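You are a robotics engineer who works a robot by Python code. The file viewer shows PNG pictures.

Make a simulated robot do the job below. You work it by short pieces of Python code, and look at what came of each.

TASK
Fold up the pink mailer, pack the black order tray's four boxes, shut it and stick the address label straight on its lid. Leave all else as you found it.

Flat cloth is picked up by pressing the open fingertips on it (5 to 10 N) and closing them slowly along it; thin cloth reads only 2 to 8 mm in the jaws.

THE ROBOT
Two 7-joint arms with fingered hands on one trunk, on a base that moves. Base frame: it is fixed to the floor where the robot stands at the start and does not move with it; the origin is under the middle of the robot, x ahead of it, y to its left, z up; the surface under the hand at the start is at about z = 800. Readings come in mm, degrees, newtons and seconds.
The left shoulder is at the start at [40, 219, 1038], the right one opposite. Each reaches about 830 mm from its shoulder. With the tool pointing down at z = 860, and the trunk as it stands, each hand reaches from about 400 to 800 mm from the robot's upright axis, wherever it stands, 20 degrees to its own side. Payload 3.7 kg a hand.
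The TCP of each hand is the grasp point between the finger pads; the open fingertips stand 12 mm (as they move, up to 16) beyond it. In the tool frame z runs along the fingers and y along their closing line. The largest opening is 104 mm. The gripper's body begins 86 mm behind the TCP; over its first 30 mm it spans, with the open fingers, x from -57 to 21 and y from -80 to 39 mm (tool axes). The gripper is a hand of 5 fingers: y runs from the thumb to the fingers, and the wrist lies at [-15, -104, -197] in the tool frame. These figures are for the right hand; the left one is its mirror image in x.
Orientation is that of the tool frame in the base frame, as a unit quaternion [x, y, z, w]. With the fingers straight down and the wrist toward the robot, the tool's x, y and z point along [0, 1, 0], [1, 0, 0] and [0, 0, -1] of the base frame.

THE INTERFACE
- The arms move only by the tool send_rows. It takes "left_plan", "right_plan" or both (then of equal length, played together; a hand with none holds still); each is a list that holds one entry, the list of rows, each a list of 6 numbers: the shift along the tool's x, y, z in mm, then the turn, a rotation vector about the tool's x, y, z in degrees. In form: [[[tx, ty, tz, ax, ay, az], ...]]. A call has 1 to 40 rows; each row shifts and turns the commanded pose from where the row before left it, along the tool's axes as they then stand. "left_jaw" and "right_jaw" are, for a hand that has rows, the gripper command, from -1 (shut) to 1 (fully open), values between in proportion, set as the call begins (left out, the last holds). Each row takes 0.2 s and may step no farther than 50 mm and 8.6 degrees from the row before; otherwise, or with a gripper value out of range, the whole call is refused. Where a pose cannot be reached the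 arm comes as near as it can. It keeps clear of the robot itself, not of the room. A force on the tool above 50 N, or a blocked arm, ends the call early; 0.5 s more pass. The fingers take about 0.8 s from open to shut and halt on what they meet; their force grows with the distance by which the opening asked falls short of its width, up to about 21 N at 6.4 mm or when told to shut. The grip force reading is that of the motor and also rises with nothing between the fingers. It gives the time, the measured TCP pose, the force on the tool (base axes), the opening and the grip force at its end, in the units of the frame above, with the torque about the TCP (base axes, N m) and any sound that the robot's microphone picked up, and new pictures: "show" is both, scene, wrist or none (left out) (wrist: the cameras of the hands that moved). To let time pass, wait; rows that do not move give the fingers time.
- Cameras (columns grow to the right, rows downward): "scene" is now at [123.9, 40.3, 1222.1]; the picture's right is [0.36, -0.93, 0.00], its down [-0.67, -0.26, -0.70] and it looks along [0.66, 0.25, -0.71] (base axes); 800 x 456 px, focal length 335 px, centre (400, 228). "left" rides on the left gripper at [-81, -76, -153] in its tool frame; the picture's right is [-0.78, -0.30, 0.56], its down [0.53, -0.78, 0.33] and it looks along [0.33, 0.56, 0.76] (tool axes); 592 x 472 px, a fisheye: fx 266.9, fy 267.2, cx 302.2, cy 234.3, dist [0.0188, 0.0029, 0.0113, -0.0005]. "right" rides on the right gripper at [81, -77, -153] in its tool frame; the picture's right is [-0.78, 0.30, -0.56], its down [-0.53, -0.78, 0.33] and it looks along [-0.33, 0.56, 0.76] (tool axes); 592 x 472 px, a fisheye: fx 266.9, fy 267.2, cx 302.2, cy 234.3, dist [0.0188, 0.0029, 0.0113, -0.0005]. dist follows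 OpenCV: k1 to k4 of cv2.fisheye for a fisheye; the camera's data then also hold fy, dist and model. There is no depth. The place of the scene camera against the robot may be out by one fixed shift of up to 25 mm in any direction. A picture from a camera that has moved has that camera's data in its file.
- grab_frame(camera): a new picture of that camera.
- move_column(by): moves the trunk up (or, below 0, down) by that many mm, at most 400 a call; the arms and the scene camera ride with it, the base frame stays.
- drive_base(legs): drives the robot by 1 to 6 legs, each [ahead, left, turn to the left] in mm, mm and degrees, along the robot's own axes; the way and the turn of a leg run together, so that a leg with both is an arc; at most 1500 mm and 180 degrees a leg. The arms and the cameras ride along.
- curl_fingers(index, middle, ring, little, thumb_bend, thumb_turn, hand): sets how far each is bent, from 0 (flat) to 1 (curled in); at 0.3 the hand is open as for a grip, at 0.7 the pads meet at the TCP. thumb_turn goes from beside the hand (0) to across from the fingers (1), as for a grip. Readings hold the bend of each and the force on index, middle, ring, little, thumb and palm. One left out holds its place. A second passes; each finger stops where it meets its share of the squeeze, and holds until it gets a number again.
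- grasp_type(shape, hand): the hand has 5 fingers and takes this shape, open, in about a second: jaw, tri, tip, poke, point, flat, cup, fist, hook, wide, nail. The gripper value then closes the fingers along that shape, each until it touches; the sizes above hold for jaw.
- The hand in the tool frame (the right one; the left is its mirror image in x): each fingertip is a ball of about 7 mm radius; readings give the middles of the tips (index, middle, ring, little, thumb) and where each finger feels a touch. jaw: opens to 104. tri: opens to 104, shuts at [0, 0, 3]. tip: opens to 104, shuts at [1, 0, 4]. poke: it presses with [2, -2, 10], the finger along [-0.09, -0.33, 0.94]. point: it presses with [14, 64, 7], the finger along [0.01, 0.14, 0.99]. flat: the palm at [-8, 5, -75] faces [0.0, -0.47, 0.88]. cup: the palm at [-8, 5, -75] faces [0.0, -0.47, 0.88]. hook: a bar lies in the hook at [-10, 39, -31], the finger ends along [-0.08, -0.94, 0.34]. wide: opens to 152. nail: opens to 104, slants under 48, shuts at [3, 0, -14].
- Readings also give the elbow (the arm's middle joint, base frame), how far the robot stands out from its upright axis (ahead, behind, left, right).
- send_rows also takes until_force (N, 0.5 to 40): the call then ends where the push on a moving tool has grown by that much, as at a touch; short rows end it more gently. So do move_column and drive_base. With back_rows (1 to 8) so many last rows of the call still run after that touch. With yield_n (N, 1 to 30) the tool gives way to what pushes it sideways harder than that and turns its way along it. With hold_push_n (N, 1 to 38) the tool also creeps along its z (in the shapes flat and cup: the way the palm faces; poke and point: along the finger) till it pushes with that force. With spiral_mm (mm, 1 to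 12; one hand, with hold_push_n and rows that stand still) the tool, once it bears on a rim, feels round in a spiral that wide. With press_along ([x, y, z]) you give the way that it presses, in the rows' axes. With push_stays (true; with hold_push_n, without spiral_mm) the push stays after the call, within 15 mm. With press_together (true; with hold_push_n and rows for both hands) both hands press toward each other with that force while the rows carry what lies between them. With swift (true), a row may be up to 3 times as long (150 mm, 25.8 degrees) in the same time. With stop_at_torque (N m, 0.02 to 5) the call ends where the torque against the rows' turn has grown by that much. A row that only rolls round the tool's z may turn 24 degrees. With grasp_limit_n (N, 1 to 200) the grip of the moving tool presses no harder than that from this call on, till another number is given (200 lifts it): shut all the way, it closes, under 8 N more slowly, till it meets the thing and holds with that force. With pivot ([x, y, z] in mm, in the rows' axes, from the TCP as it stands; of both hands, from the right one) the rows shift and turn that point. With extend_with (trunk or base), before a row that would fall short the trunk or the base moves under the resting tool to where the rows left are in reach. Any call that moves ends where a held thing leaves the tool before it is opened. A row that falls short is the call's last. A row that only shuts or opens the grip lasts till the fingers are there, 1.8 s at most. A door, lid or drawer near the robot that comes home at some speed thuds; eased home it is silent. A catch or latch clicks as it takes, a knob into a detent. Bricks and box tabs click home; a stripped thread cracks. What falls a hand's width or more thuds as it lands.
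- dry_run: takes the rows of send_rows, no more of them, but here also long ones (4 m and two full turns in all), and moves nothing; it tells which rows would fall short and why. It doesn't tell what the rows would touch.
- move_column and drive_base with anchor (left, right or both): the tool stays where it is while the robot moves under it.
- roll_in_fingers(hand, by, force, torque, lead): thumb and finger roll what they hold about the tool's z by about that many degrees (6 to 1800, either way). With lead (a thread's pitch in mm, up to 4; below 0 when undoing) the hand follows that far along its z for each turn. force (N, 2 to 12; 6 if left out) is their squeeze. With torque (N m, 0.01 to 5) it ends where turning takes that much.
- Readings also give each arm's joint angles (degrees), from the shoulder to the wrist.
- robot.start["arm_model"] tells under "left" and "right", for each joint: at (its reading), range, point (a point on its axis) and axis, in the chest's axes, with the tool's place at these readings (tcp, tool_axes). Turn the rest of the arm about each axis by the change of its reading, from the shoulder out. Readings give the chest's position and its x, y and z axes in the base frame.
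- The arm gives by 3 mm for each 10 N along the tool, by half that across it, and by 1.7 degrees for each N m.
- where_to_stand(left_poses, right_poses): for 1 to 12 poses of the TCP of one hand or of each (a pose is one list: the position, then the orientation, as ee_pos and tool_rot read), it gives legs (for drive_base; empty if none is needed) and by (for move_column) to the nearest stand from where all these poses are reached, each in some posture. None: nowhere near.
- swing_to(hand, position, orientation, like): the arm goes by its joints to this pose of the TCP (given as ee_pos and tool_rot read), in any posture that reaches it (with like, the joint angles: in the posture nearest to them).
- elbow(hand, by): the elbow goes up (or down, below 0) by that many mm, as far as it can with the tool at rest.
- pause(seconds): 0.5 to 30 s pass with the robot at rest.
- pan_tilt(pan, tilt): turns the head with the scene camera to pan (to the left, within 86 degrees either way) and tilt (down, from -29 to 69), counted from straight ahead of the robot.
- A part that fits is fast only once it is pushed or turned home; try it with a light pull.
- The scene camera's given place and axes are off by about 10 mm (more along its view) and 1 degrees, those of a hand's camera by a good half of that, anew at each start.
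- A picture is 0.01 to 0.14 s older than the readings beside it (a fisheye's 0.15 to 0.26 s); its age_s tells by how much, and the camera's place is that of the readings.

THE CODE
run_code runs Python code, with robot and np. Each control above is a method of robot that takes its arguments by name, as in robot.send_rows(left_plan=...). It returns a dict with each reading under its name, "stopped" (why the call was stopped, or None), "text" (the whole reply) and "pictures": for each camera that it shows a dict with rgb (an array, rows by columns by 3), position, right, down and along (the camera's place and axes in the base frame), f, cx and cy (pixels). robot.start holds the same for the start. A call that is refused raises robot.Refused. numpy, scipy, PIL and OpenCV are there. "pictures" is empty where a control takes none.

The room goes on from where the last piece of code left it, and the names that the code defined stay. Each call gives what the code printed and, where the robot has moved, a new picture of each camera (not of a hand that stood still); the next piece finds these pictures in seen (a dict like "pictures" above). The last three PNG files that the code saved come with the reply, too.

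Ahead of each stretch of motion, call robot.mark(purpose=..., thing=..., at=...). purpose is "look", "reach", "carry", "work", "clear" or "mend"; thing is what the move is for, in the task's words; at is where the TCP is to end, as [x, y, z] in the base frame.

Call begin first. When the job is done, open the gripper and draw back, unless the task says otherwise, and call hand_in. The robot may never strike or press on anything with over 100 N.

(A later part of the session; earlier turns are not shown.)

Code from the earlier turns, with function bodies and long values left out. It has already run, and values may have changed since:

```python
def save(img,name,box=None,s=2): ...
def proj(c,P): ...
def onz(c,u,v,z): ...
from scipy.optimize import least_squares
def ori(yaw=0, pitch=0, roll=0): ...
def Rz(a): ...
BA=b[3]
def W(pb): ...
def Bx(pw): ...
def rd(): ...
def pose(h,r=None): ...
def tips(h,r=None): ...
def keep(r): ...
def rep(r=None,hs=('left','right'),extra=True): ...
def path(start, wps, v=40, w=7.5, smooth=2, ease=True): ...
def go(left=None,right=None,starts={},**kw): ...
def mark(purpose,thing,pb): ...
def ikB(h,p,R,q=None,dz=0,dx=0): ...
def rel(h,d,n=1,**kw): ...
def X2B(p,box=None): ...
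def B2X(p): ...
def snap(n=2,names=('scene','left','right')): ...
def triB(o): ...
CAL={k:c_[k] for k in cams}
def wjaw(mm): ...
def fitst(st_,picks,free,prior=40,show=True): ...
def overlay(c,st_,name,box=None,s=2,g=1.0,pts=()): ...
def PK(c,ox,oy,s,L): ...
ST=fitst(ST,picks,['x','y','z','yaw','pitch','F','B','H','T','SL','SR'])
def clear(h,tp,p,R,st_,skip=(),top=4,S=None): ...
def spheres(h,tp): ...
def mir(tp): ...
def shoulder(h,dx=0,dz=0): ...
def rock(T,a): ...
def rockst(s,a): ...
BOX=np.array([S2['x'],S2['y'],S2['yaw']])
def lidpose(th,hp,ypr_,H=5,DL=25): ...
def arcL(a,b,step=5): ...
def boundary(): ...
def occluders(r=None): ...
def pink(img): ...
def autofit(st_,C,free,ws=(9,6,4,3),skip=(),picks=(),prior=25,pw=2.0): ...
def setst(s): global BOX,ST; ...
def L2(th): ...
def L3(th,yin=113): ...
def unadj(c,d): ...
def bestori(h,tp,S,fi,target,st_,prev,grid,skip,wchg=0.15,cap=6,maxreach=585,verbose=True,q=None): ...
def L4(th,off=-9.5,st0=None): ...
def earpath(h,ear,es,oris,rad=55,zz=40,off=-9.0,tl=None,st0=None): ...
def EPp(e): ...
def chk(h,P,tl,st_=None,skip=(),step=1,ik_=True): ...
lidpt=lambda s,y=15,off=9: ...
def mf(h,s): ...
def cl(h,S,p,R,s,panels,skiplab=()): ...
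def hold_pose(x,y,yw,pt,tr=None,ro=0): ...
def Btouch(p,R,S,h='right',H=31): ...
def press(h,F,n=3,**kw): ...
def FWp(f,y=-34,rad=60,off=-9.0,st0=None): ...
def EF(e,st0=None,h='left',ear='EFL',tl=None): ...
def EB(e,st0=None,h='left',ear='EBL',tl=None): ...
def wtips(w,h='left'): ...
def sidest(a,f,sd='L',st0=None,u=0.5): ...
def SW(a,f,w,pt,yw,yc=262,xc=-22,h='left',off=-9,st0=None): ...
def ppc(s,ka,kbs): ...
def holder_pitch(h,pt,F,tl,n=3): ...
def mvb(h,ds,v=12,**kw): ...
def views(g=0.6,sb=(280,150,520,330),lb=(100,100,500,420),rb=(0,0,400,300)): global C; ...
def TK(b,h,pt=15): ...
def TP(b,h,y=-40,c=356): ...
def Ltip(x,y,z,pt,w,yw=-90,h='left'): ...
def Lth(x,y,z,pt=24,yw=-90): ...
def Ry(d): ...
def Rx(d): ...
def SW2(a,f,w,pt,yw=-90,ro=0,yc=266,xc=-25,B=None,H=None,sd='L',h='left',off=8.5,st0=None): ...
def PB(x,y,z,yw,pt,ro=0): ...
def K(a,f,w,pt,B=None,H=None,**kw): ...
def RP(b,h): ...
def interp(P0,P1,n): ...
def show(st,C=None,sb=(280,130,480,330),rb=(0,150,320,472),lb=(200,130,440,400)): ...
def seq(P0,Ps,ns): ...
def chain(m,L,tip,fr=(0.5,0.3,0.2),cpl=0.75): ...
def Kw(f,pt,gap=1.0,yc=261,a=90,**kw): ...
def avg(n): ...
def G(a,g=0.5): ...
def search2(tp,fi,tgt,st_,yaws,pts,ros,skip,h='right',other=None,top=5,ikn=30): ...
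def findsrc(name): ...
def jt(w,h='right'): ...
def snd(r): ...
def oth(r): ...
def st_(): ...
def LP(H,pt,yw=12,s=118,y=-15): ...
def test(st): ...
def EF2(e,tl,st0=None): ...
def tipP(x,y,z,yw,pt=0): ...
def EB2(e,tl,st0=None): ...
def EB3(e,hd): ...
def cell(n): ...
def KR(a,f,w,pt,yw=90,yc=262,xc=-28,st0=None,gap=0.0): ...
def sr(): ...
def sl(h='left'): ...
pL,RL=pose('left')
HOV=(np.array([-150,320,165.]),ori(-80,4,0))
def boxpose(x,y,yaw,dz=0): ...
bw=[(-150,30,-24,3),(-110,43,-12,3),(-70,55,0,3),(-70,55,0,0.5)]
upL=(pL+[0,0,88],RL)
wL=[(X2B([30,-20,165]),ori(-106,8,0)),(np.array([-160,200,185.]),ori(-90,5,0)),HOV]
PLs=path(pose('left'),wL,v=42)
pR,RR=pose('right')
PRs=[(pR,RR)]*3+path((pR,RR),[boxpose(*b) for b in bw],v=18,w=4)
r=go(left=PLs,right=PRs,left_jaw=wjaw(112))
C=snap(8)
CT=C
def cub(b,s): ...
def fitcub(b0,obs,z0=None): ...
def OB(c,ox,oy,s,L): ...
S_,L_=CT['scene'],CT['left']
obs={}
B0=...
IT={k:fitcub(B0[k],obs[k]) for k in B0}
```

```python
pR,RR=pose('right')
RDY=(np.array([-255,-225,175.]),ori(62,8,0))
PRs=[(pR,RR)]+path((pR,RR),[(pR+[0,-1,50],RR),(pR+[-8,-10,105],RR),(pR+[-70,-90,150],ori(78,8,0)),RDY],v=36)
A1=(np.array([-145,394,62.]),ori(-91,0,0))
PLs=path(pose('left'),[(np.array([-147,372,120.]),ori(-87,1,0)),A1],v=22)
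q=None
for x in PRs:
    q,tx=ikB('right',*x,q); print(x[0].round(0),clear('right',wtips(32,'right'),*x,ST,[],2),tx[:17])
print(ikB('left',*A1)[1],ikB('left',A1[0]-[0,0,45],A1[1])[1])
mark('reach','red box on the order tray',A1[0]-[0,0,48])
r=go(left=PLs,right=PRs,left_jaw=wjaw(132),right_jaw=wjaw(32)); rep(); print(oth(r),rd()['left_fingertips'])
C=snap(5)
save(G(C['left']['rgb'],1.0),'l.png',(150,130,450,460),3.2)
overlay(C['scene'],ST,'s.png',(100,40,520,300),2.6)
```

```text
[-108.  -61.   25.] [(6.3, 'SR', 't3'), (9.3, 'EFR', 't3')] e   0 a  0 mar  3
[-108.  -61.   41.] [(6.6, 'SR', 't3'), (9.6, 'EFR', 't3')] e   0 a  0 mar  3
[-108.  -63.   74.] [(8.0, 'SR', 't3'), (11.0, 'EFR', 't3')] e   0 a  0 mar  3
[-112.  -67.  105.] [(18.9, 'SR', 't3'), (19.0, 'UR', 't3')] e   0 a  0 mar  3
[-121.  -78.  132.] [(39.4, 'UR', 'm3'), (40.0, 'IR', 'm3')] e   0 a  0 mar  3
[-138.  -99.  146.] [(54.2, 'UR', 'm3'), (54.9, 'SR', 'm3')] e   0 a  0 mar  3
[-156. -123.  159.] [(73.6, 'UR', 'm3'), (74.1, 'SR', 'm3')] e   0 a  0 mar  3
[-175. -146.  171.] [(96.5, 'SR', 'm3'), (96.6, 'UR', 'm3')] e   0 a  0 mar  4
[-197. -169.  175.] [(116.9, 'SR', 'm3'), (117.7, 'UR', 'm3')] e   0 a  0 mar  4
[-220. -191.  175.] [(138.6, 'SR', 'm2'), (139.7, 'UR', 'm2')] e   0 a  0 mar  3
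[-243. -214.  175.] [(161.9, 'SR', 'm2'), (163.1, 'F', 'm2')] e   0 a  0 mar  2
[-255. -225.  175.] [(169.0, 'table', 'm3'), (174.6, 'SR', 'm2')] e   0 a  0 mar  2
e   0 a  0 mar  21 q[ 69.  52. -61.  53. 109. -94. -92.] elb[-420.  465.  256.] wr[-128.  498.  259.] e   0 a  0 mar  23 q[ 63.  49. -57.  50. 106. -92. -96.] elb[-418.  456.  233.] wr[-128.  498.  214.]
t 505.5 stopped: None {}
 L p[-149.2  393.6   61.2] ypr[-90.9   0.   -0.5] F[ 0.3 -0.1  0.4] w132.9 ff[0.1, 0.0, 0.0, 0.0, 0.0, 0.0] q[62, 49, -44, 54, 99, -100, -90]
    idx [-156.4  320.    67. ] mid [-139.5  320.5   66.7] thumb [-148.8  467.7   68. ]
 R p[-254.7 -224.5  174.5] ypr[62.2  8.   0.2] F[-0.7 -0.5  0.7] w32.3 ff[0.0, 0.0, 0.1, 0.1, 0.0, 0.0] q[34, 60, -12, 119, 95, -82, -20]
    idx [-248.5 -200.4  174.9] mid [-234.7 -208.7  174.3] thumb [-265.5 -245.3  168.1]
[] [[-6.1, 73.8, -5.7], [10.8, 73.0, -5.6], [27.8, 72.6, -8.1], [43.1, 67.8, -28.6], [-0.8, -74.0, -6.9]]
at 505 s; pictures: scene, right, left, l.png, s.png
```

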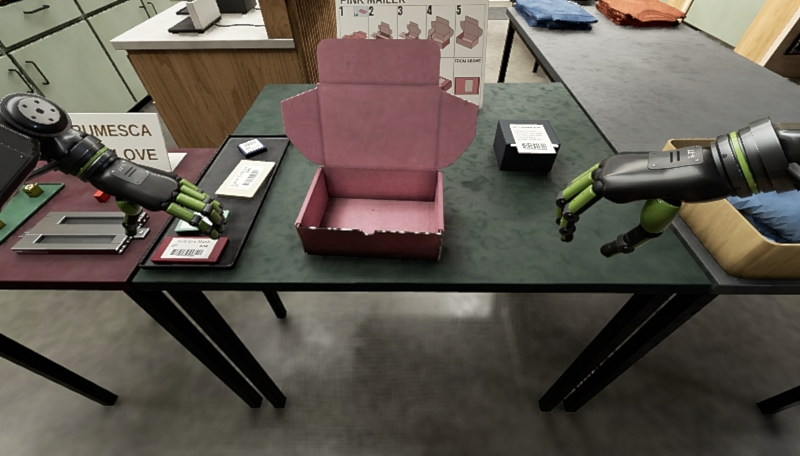

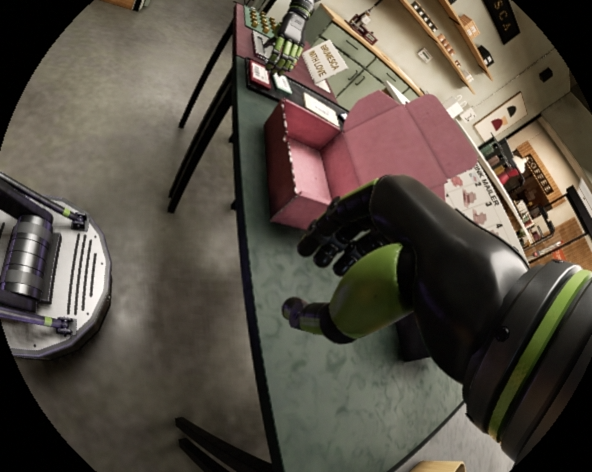

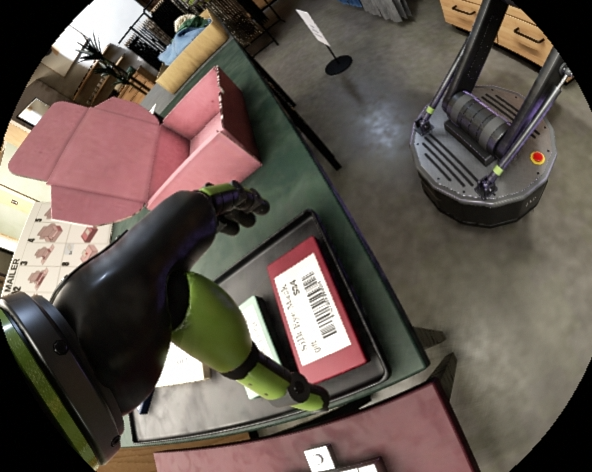

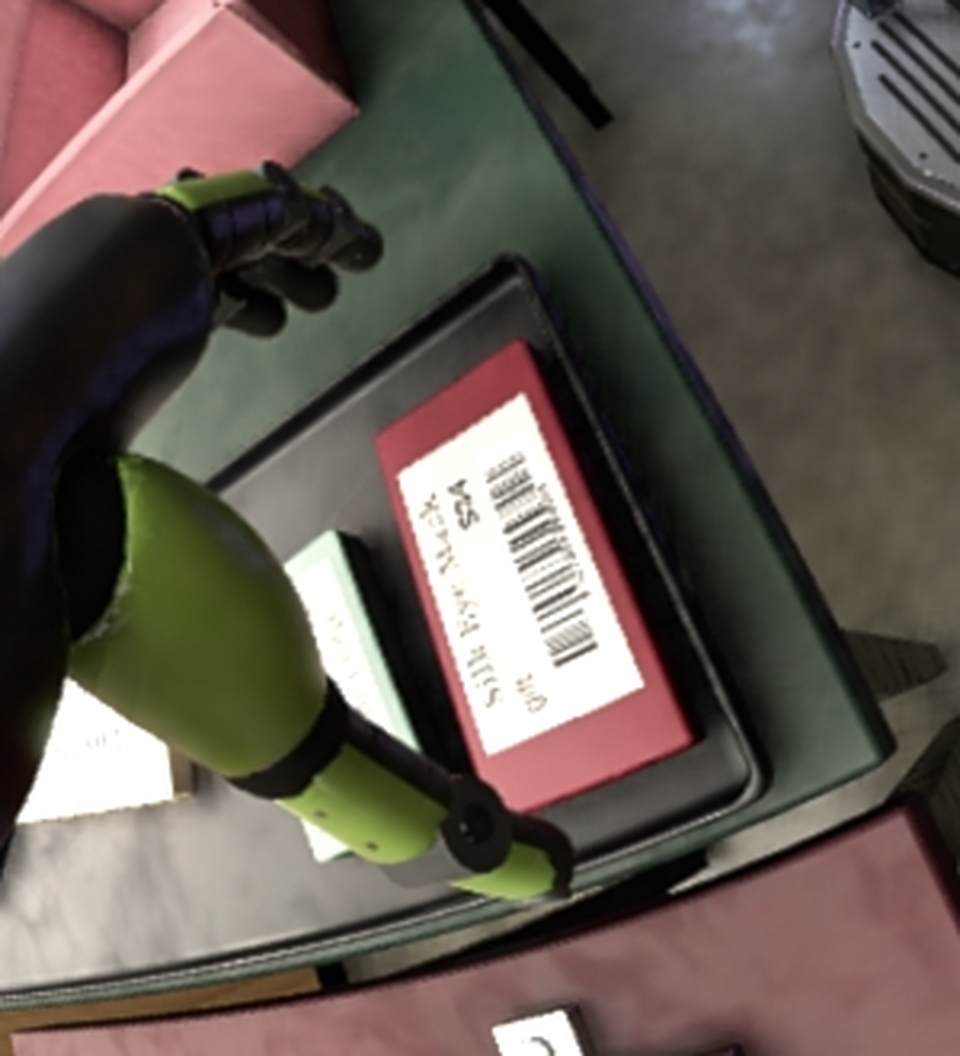

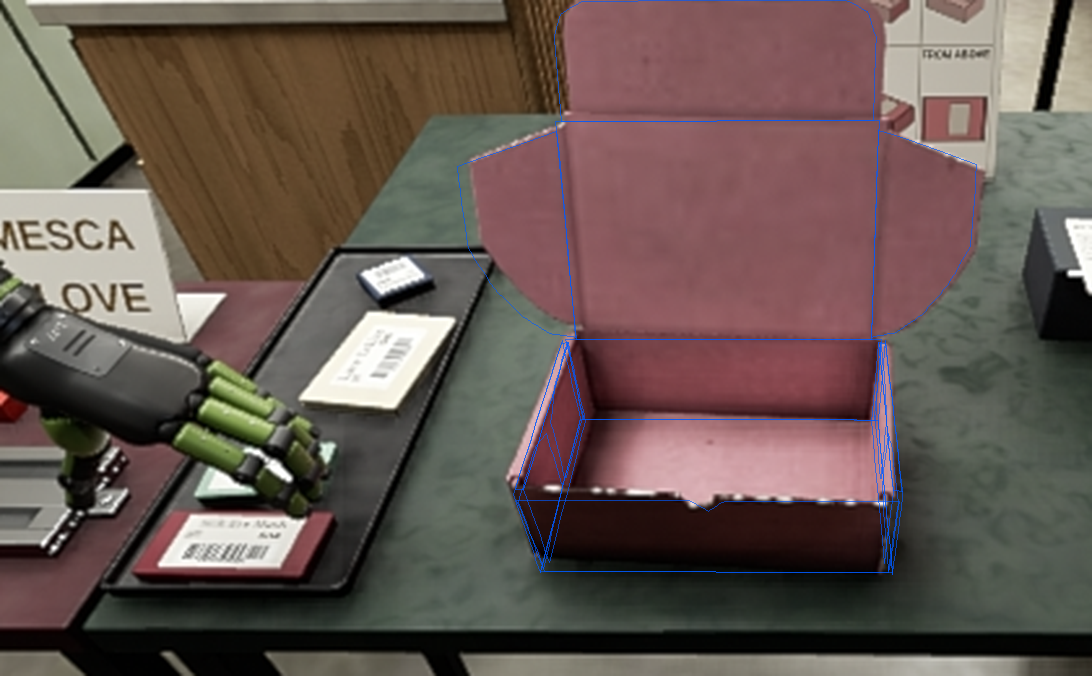

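```python
L2=C['left']; C2=C
o2=OB(L2,150,130,3.2,[((1,-1,1),(375,438)),((-1,-1,1),(522,340)),((-1,1,1),(695,740))])
b=fitcub(IT['red'],obs['red']+o2)
b=fitcub(IT['red'],[o for o in obs['red'] if o[0] is L_]+o2)
for z in (13,16,19):
    print(z,[Bx(onz(L2,150+u/3.2,130+v/3.2,799.6+z))[:2].round(1).tolist() for u,v in [(375,438),(522,340),(695,740),(530,810),(600,862),(700,822),(670,600)]])
    print('  ',[Bx(onz(L_,285+u/7,295+v/7,799.6+z))[:2].round(1).tolist() for u,v in [(383,318),(700,230),(848,972),(497,1013)]])
    print('  ',[Bx(onz(S_,135+u/7,128+v/7,799.6+z))[:2].round(1).tolist() for u,v in [(655,766),(574,938),(112,927),(222,762)]])
print('table corner',Bx(onz(L2,150+893/3.2,130+750/3.2,800.3)),Bx(onz(C['scene'],100+85/2.6,40+628/2.6,800.3)))
t=tips('left'); print([((proj(L2,W(x))-[150,130])*3.2).round(0).tolist() for x in t]); print(CAL)
```

```text
[-137.6  392.8   -0.8   56.5  117.8   11.8    7.4] res [0.6 1.2 0.2 0.8 0.5 1.5 0.8 0.8 0.3 0.3 0.7 0.4 0.6 0.7 0.1]
[-137.   392.6   -0.9   56.9  118.5   13.5    4.9] res [0.5 0.7 0.3 0.1 0.8 0.8 0.4 0.6 0.4]
13 [[-105.6, 328.8], [-163.9, 330.2], [-162.8, 451.6], [-114.4, 451.3], [-127.8, 470.4], [-155.9, 470.2], [-171.3, 418.0]]
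   [[-107.1, 331.4], [-165.5, 332.6], [-163.1, 453.3], [-105.0, 452.7]]
   [[-105.1, 338.0], [-164.2, 336.8], [-161.5, 457.6], [-104.3, 457.8]]
16 [[-107.5, 330.8], [-164.9, 332.3], [-163.8, 451.8], [-116.2, 451.6], [-129.4, 470.3], [-157.0, 470.2], [-172.3, 418.8]]
   [[-108.5, 331.9], [-166.3, 333.1], [-164.0, 452.6], [-106.5, 452.0]]
   [[-107.8, 335.9], [-166.5, 334.7], [-163.8, 454.7], [-107.0, 454.9]]
19 [[-109.5, 332.9], [-166.0, 334.3], [-164.9, 452.1], [-118.0, 451.8], [-131.0, 470.2], [-158.2, 470.1], [-173.2, 419.5]]
   [[-110.0, 332.5], [-167.2, 333.6], [-164.9, 451.9], [-108.0, 451.3]]
   [[-110.5, 333.7], [-168.9, 332.5], [-166.2, 451.8], [-109.7, 452.0]]
table corner [-201.5  474.5    0.7] [-199.5  476.2    0.7]
[[377.0, 255.0], [330.0, 294.0], [280.0, 328.0], [187.0, 348.0], [560.0, 868.0]]
{'scene': array([ 7.4, 16.5, 13.3,  0.1, -0.9,  0. ]), 'right': array([-5.7,  3.2, -1.8,  0.2,  1. ,  0.3]), 'left': array([ 5.7, -5.2,  5. ,  0.6,  1. ,  0.6])}
at 505 s; pictures: none, as the robot has not moved
```

```python
IT['red']=np.array([-137.5,392.7,-0.9,56.7,118.2,13,5.5])
Rg=ori(-91,0,0); G0=np.array([-145.5,390.8,28.])
r=go(left=interp(pose('left'),(G0,Rg),3),left_jaw=wjaw(124)); rep(hs=('left',))
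p,R=pose('left'); e=G0-p; e[2]=0
r=rel('left',np.clip(e,-3,3)*0.0+[0,0,-21],n=4,until_force=3); rep(hs=('left',)); print(r['stopped'])
C=snap(2); save(G(C['left']['rgb'],1.0),'l.png',(150,130,450,460),3.2)
```

```text
t 507.2 stopped: None {}
 L p[-141.2  390.2   26.3] ypr[-90.9  -0.    0.1] F[ 0.6 -0.2  0.8] w123.7 ff[0.0, 0.0, 0.0, 0.0, 0.0, 0.0] q[60, 47, -44, 51, 97, -97, -93]
    idx [-148.1  321.7   29.4] mid [-131.7  320.7   27.6] thumb [-139.7  459.7   30.6]
t 508.9 stopped: stopped in row 4 (left hand): the force on the tool changed by as much as was asked; the commanded pose now lies on the row's line, as far along as the tool got {'left_touch': [None, [7.2, 72.4, 4.4], None, None, None]}
 L p[-144.4  391.     9.6] ypr[-91.    0.2   0.6] F[ 1.  -0.7  0.4] w124.4 ff[0.0, 0.8, 0.0, 0.0, 0.2, 0.1] q[58, 47, -44, 50, 97, -95, -95]
    idx [-151.4  322.5   12.8] mid [-134.8  322.    11.5] thumb [-142.7  460.5   13.7]
stopped in row 4 (left hand): the force on the tool changed by as much as was asked; the commanded pose now lies on the row's line, as far along as the tool got
at 509 s; pictures: scene, left, l.png
```

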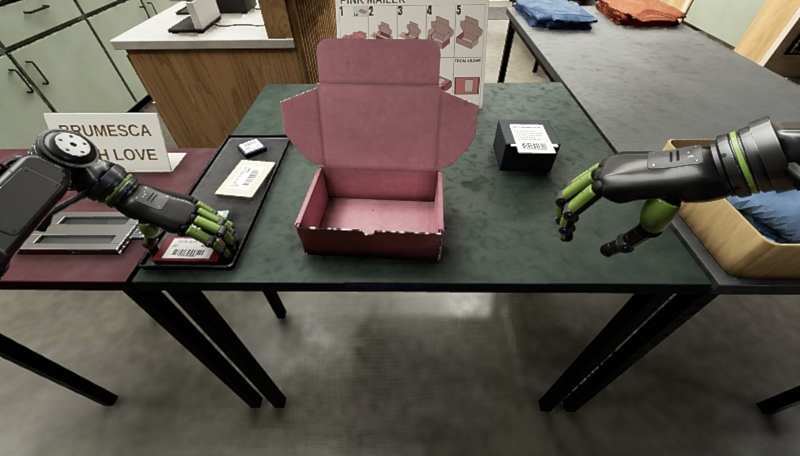

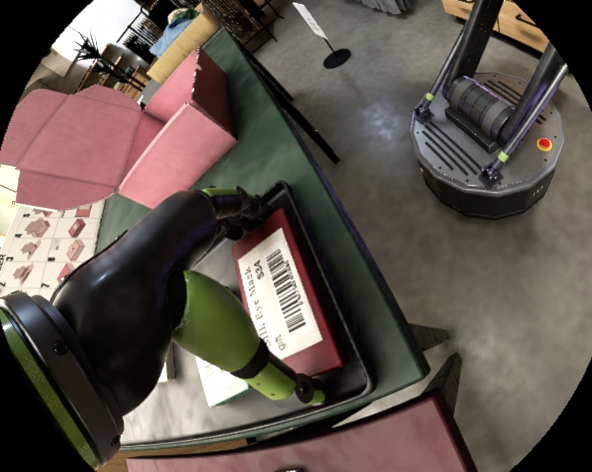

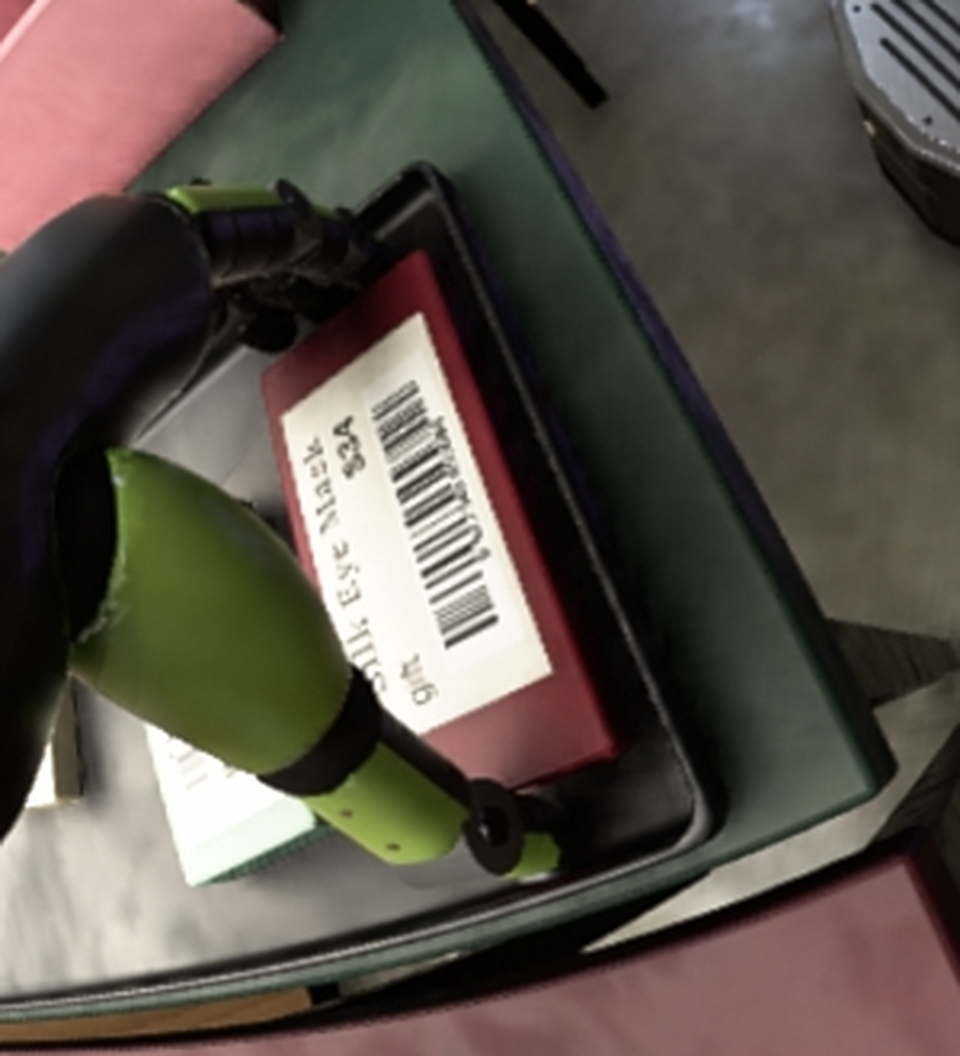

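```python
pk=PK(C2['scene'],100,40,2.6,[('F',(-80,121),(535,556)),('F',(-80,-121),(881,572)),('F',(-158.8,121),(513,487)),('F',(-158.8,-121),(888,500)),('B',(159.3,121),(577,328)),('B',(159.3,-121),(880,338)),('H',(313.3,113),(566,112)),('H',(313.3,-113),(884,122)),('DL',(284.5,182.8),(470,160)),('DR',(284.5,-182.8),(984,170))])
pk+=PK(C2['left'],150,130,3.2,[('SL',(-81.3,123.5),(356,110))])+PK(C2['left'],0,0,1,[('SL',(81.3,123.5),(148,208)),('SL',(-81.3,203.3),(219,131)),('F',(-158.8,-121),(217,66)),('DL',(284.5,182.8),(52,217)),('H',(313.3,113),(47,185))])
s=fitst(ST,pk,['x','y','yaw','F','B','H','DL','DR'])
s=autofit(s,C2,['x','y','yaw','F','B','H','T','DL','DR'],picks=pk,skip=('EFL','EBL','IL','UL','EFR','EBR','UR','IR'),ws=(4,3))
setst(s)
CMD={}
def mv(h,wps,v=40,w=7.5,start=None,**kw):
    st0=start or CMD.get(h) or pose(h); P=path(st0,wps,v=v,w=w)
    r=go(**{h:P},starts={h:st0},**kw); CMD[h]=P[-1] if r['stopped'] is None else None
    if r['stopped'] or oth(r): print(r['stopped'],oth(r))
    return r
mark('carry','red box',X2B([34,0,14]))
p,R=pose('left')
r=go(left=[(p+[0,0,1.2],R)]*3,left_jaw=wjaw(100),grasp_limit_n=14); rep(hs=('left',))
CMD['left']=None
if r['left_grip_width']>108:
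    r=mv('left',[(p+[2,0,35],R)],v=18); rep(hs=('left',))
C=snap(2); save(G(C['left']['rgb'],1.0),'l.png',(150,130,450,460),3.2)
overlay(C['scene'],ST,'s.png',(100,30,520,300),2.6)
```

```text
{'x': -63.0, 'y': 55.2, 'yaw': -3.3, 'F': 85.5, 'B': 88.1, 'H': -17.4, 'DL': 15.5, 'DR': -11.2} res [ 2.6  0.4  0.8  1.4  0.9  3.   0.9  2.9  1.1  1.9  2.7 46.1  2.   0.3  1.8  0.3]
{'x': (-62.0, 0.9), 'y': (55.4, 0.4), 'yaw': (-3.7, 0.2), 'F': (85.5, 1.2), 'B': (89.5, 0.9), 'H': (-17.9, 1.2), 'T': (-3.0, 1.3), 'DL': (13.3, 0.8), 'DR': (-6.5, 2.3)} [62, 69, 53] med 0.51
t 510.0 stopped: None {'left_mean force': [0.17, 0.3, 2.2], 'left_touch': [[-5.5, 61.0, -4.5], [8.7, 65.1, 3.1], [27.2, 60.5, -4.6], None, [-1.0, -58.4, -4.0]], 'right_mean force': [-0.42, -0.33, -0.36]}
 L p[-144.1  391.2   10.5] ypr[-90.9   0.2   0.6] F[ 0.8 -0.4  2.1] w118.5 ff[8.1, 4.1, 3.3, 0.0, 13.6, 0.0] q[58, 47, -44, 50, 97, -95, -95]
    idx [-151.2  325.7   13.8] mid [-135.   325.2   11.5] thumb [-144.4  455.1   11.1]
t 511.0 stopped: None {'left_touch': [[-6.1, 60.6, -5.2], [10.7, 59.8, 0.2], [27.0, 60.7, -3.5], None, [0.0, -59.2, -3.6]]}
 L p[-139.9  390.6   44.2] ypr[-90.9   0.1   0.6] F[ 0.3 -0.1 -0.6] w117.5 ff[7.9, 2.5, 4.1, 0.0, 14.6, 0.0] q[61, 47, -43, 52, 97, -98, -92]
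    idx [-147.   324.5   44.8] mid [-130.1  325.    45. ] thumb [-139.8  455.3   45.4]
at 511 s; pictures: scene, left, l.png, s.png
```

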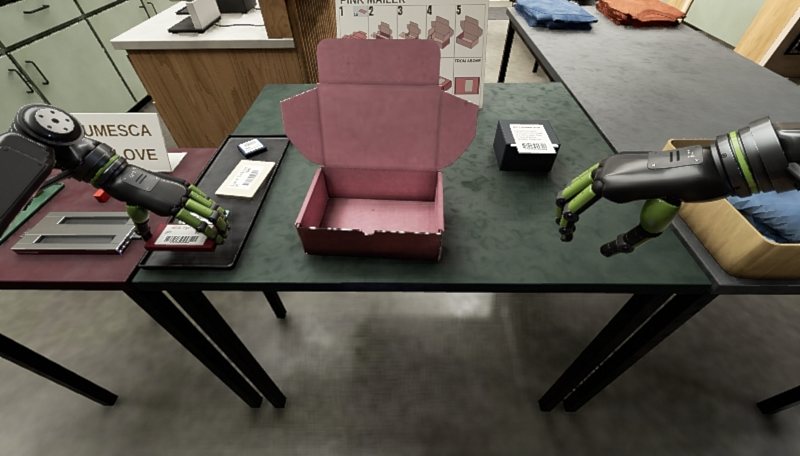

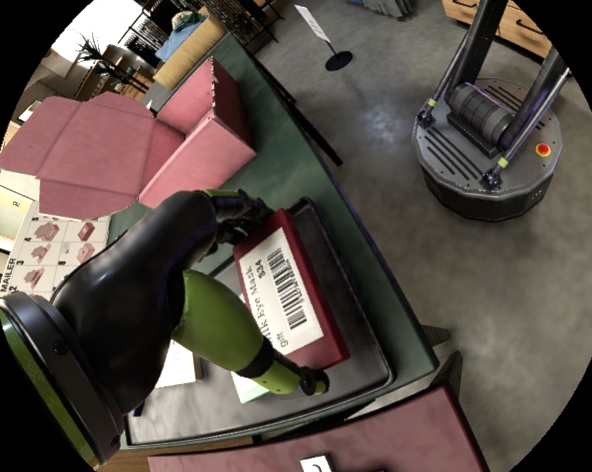

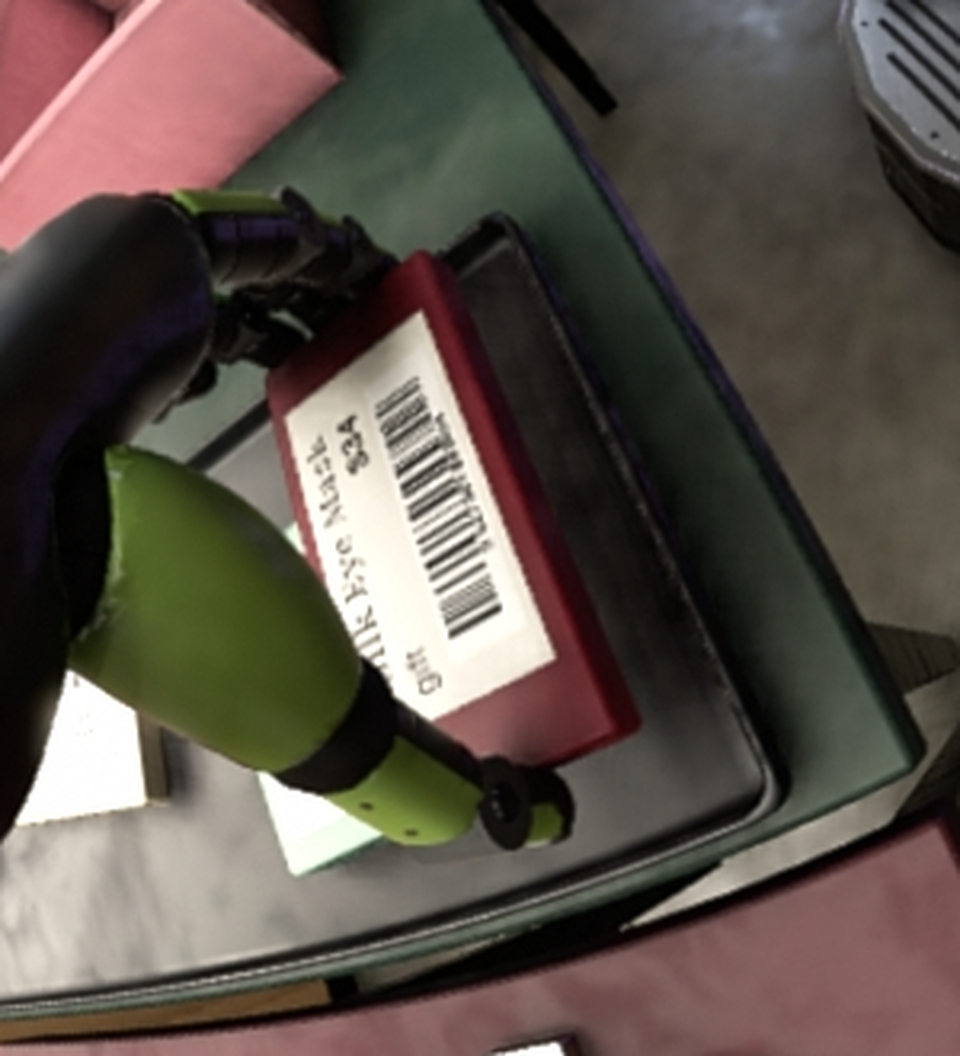

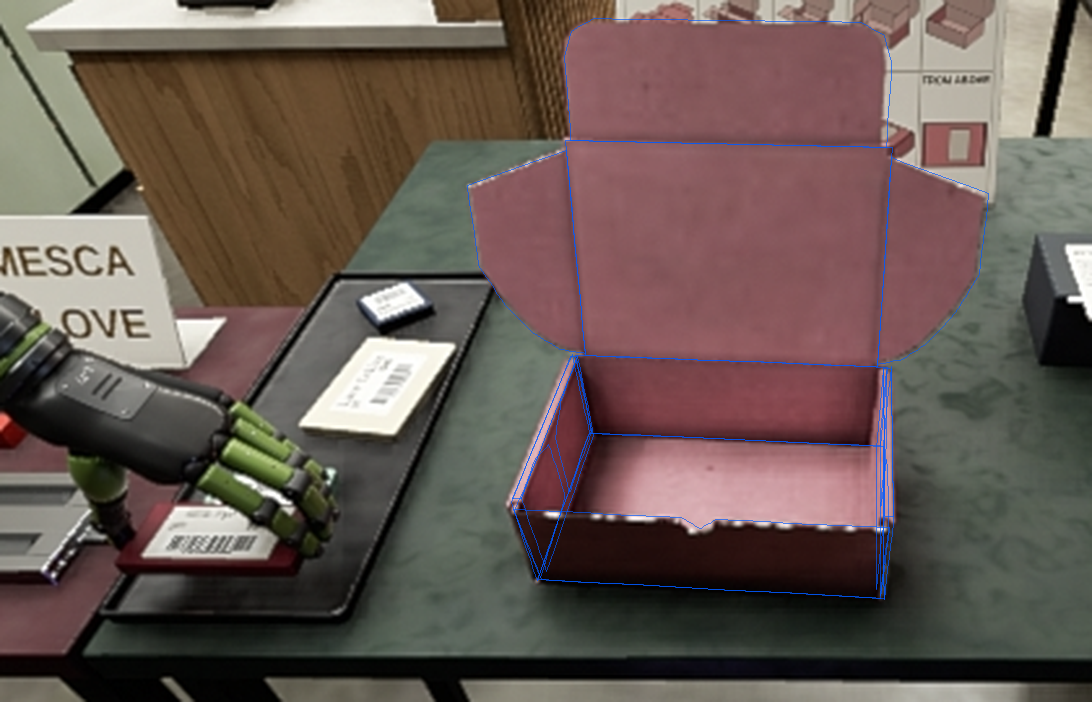

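```python
tl=np.array(rd()['left_fingertips'])
for x in (16,20,24):
    print(x,clear('left',wtips(130,'left'),*PB(x,0,9,-90,0),ST,[('base',['i3','m3','r3','t3'])],3))
over=PB(-14,0,122,-90,0)
wps=[(np.array([-135,375,112.]),ori(-91,0,0)),(np.array([-105,230,128.]),ori(-92,0,0)),over]
P=path(CMD['left'],wps,v=40); q=None
for x in P:
    q,tx=ikB('left',*x,q); print(x[0].round(0),clear('left',tl,*x,ST,[],2),tx[:17])
print('sign',[Bx(onz(C['scene'],u,v,800)).round(0).tolist() for u,v in[(60,172),(178,168),(186,153)]])
r=rd(); print(r['robot x, y, heading'],Bx([*r['robot x, y, heading'][:2],0]),BA)
print(ikB('left',*over,dx=190)[1])
```

```text
16 [(6.4, 'table', 'm3'), (10.3, 'H', 'palm'), (10.6, 'B', 'palm')]
20 [(6.4, 'table', 'm3'), (6.5, 'H', 'palm'), (6.7, 'B', 'l1')]
24 [(2.7, 'B', 'l1'), (2.7, 'H', 'palm'), (6.4, 'table', 'm3')]
[-140.  386.   64.] [(25.3, 'trayboxes', 't3'), (43.3, 'tray', 't3')] e   0 a  0 mar  2
[-136.  376.  100.] [(62.0, 'trayboxes', 't3'), (79.9, 'tray', 'i3')] e   0 a  0 mar  2
[-129.  347.  115.] [(76.9, 'trayboxes', 't3'), (94.1, 'SL', 'i3')] e   0 a  0 mar  2
[-121.  308.  119.] [(61.6, 'SL', 'i3'), (61.8, 'UL', 'i3')] e   0 a  0 mar  2
[-113.  270.  124.] [(38.7, 'UL', 'i3'), (39.1, 'SL', 'i3')] e   0 a  0 mar  2
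[-105.  231.  127.] [(37.9, 'UL', 'm3'), (38.5, 'IL', 'm3')] e   0 a  0 mar  2
[-99. 193. 127.] [(51.9, 'F', 'i3'), (57.8, 'IL', 'm3')] e   0 a  0 mar  2
[-92. 154. 125.] [(49.4, 'UL', 't3'), (49.5, 'SL', 't3')] e   0 a  0 mar  3
[-86. 115. 124.] [(34.1, 'UL', 't3'), (35.0, 'IL', 't3')] e   0 a  0 mar  3
[-79.  76. 123.] [(44.9, 'IL', 't3'), (44.9, 'UL', 't3')] e   0 a  0 mar  3
[-76.  56. 122.] [(57.1, 'IR', 'i3'), (57.3, 'UR', 'i3')] e   0 a  0 mar  3
sign [[117.0, 837.0, 0.0], [133.0, 556.0, 0.0], [198.0, 566.0, 0.0]]
[-159.1, 369.2, -7.3] [-658.2    2.9 -799.6] -7.811277693926984
e   0 a  0 mar  33 q[ 70.  39. -65. 111.  96. -73. -27.] elb[-183.  411.  240.] wr[-54. 160. 319.]
at 511 s; pictures: none, as the robot has not moved
```

```python
mark('carry','red box',X2B([20,0,9]))
r=mv('left',wps,v=40)
r=keep(robot.drive_base(legs=[[190,58,0]],anchor='left')); CMD={}
rep(); print(oth(r),r['robot x, y, heading'],Bx([*r['robot x, y, heading'][:2],0]),r['chest position'])
C=snap(3)
overlay(C['scene'],ST,'s.png',None,1.5)
overlay(dict(C['left'],rgb=G(C['left']['rgb'],0.8)),ST,'l.png',None,1.7)
overlay(dict(C['right'],rgb=G(C['right']['rgb'],0.8)),ST,'r.png',None,1.7)
```

```text
t 518.5 stopped: None {'left_touch': [[-6.2, 58.9, -5.5], [10.7, 59.0, 0.1], [27.0, 59.0, -3.6], None, [0.2, -60.4, -3.9]]}
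 L p[-76.7  58.3 121.2] ypr[-93.7  -0.4  -0.5] F[ 0.9 -0.3 -1.1] w116.5 ff[8.0, 1.6, 4.9, 0.0, 14.5, 0.1] q[62, 24, -54, 107, 84, -84, -21]
    idx [-87.7  -5.7 122.1] mid [-69.9  -7.4 120.1] thumb [-72.9 123.1 122.3]
 R p[ -65.7 -164.1  174.1] ypr[62.1  8.2  0.2] F[-0.5 -0.2  0.4] w32.3 ff[0.0, 0.1, 0.0, 0.0, 0.0, 0.0] q[35, 60, -12, 120, 95, -82, -19]
    idx [ -59.5 -140.   174.6] mid [ -45.7 -148.3  174. ] thumb [ -76.6 -184.8  167.7]
[] [36.2, 406.9, -7.5] [-469.8   66.8 -799.6] [38.2, 404.2, 1117.5]
at 518 s; pictures: scene, right, left, s.png, l.png, r.png
```

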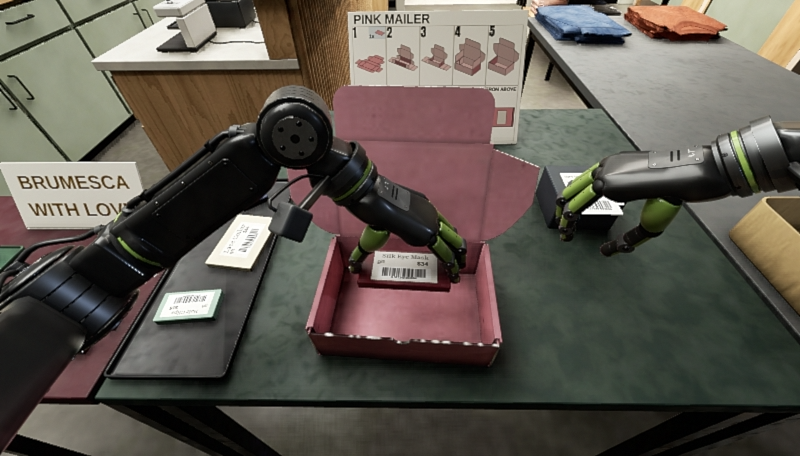

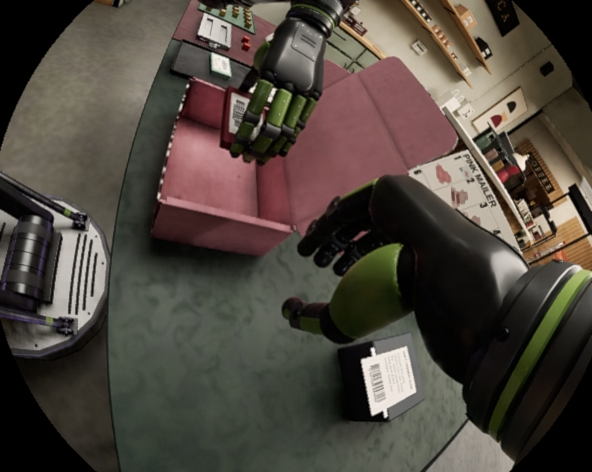

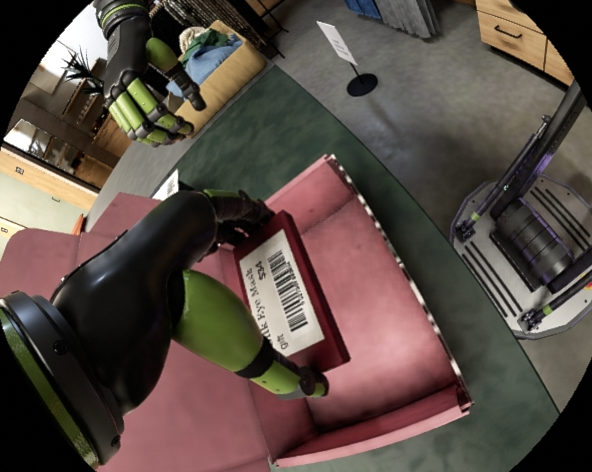

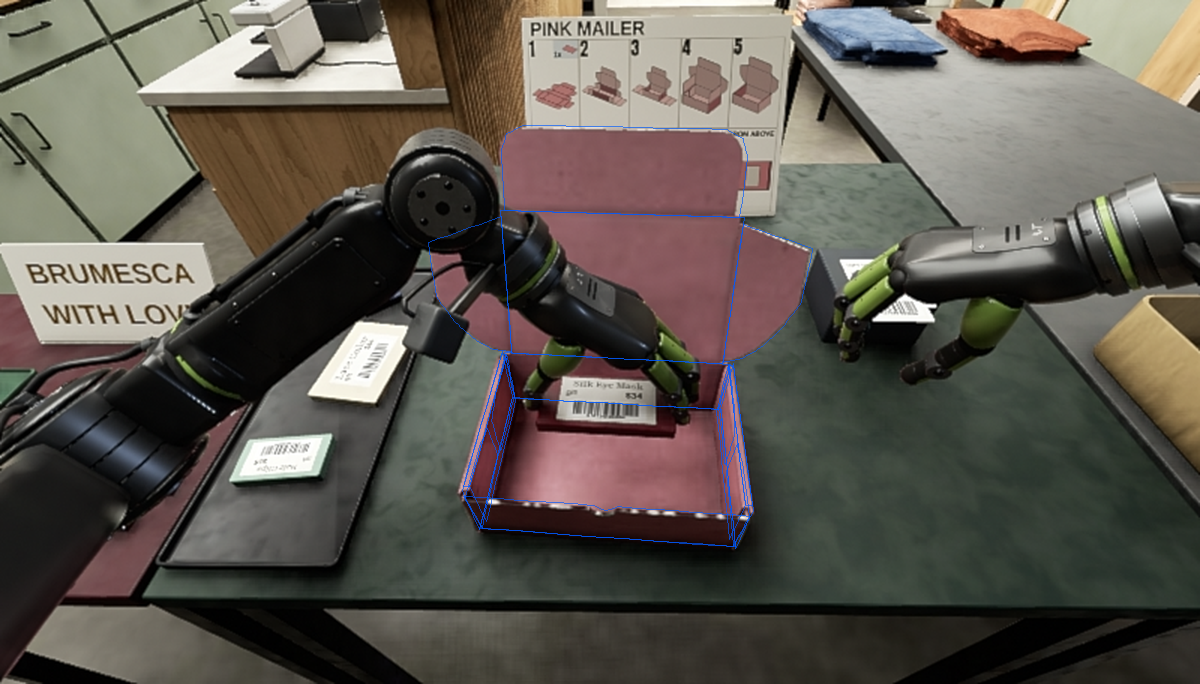

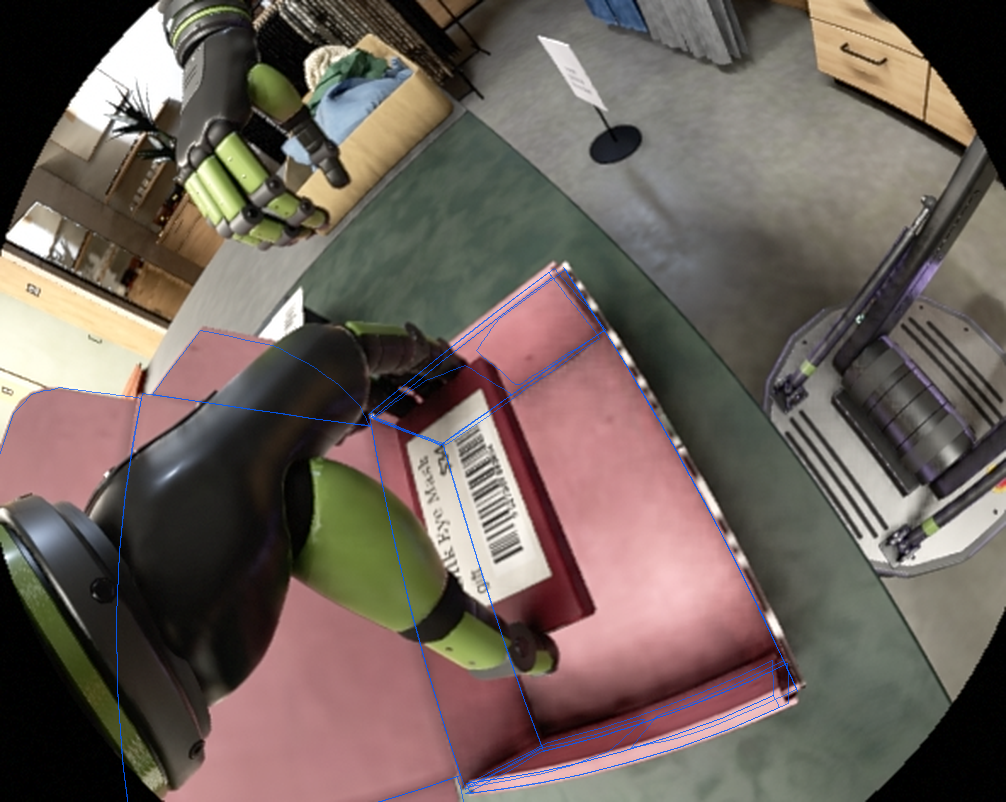

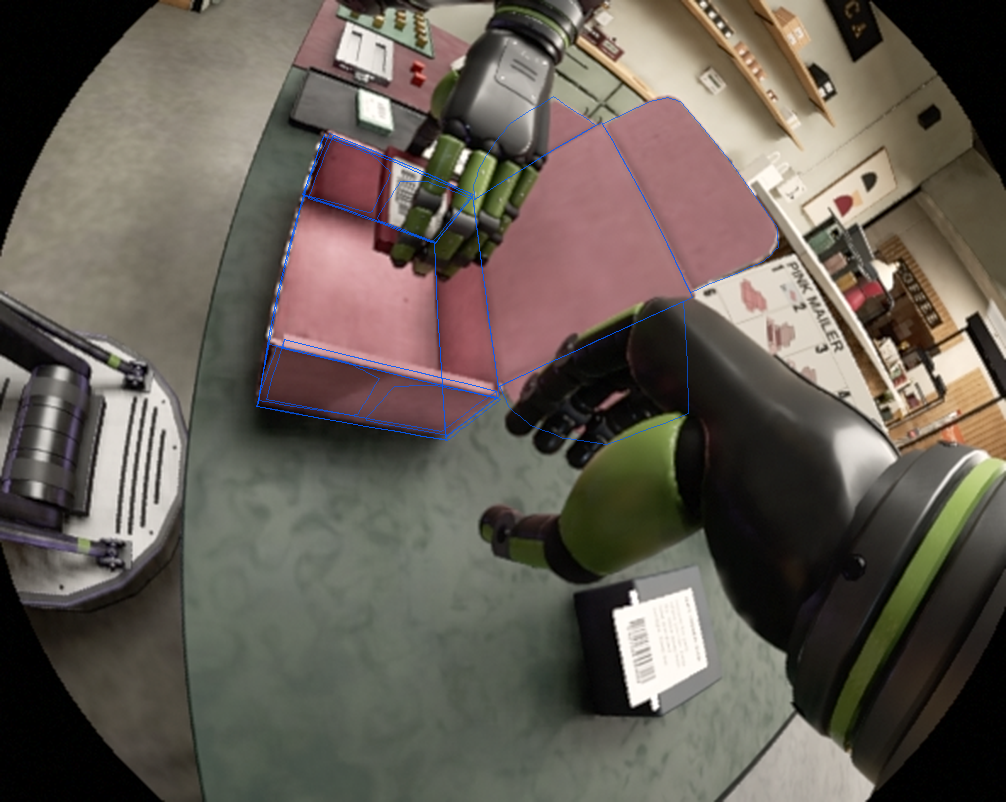

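```python
CLAB=snap(6)
r=mv('left',[PB(10,0,70,-90,0),PB(19,0,35,-90,0),PB(19,0,17,-90,0)],v=26)
r=rel('left',[0,0,-12],n=3,until_force=3); CMD={}
print(r['stopped'],B2X(pose('left')[0]),r['left_wrist_force'])
mark('clear','red box',X2B([0,0,120]))
r=keep(robot.send_rows(left_plan=[[[0.]*6]],left_jaw=wjaw(130))); rep(hs=('left',))
# mint from the scene camera and the earlier close views
C=snap(5)
save(G(C['scene']['rgb'],0.8),'s.png',(130,190,290,340),6)
overlay(dict(C['left'],rgb=G(C['left']['rgb'],0.8)),ST,'l.png',None,1.7)
```

```text
stopped in row 3 (left hand): the force on the tool changed by as much as was asked; the commanded pose now lies on the row's line, as far along as the tool got [17.9 -0.5 10.7] [0.3, -0.5, 1.5]
t 522.4 stopped: None {'left_mean force': [0.12, 0.03, 0.46], 'right_mean force': [-0.1, 0.13, 0.09]}
 L p[-44.2  53.8  10.4] ypr[-93.7  -0.    0.1] F[-0.3 -0.7 -0.2] w129.1 ff[0.0, 0.2, 0.0, 0.0, 0.0, 0.1] q[52, 23, -59, 96, 77, -74, -36]
    idx [-55.  -16.8  15.3] mid [-38.2 -19.1  13.9] thumb [-39.9 126.   15.8]
at 522 s; pictures: scene, left, s.png, l.png
```

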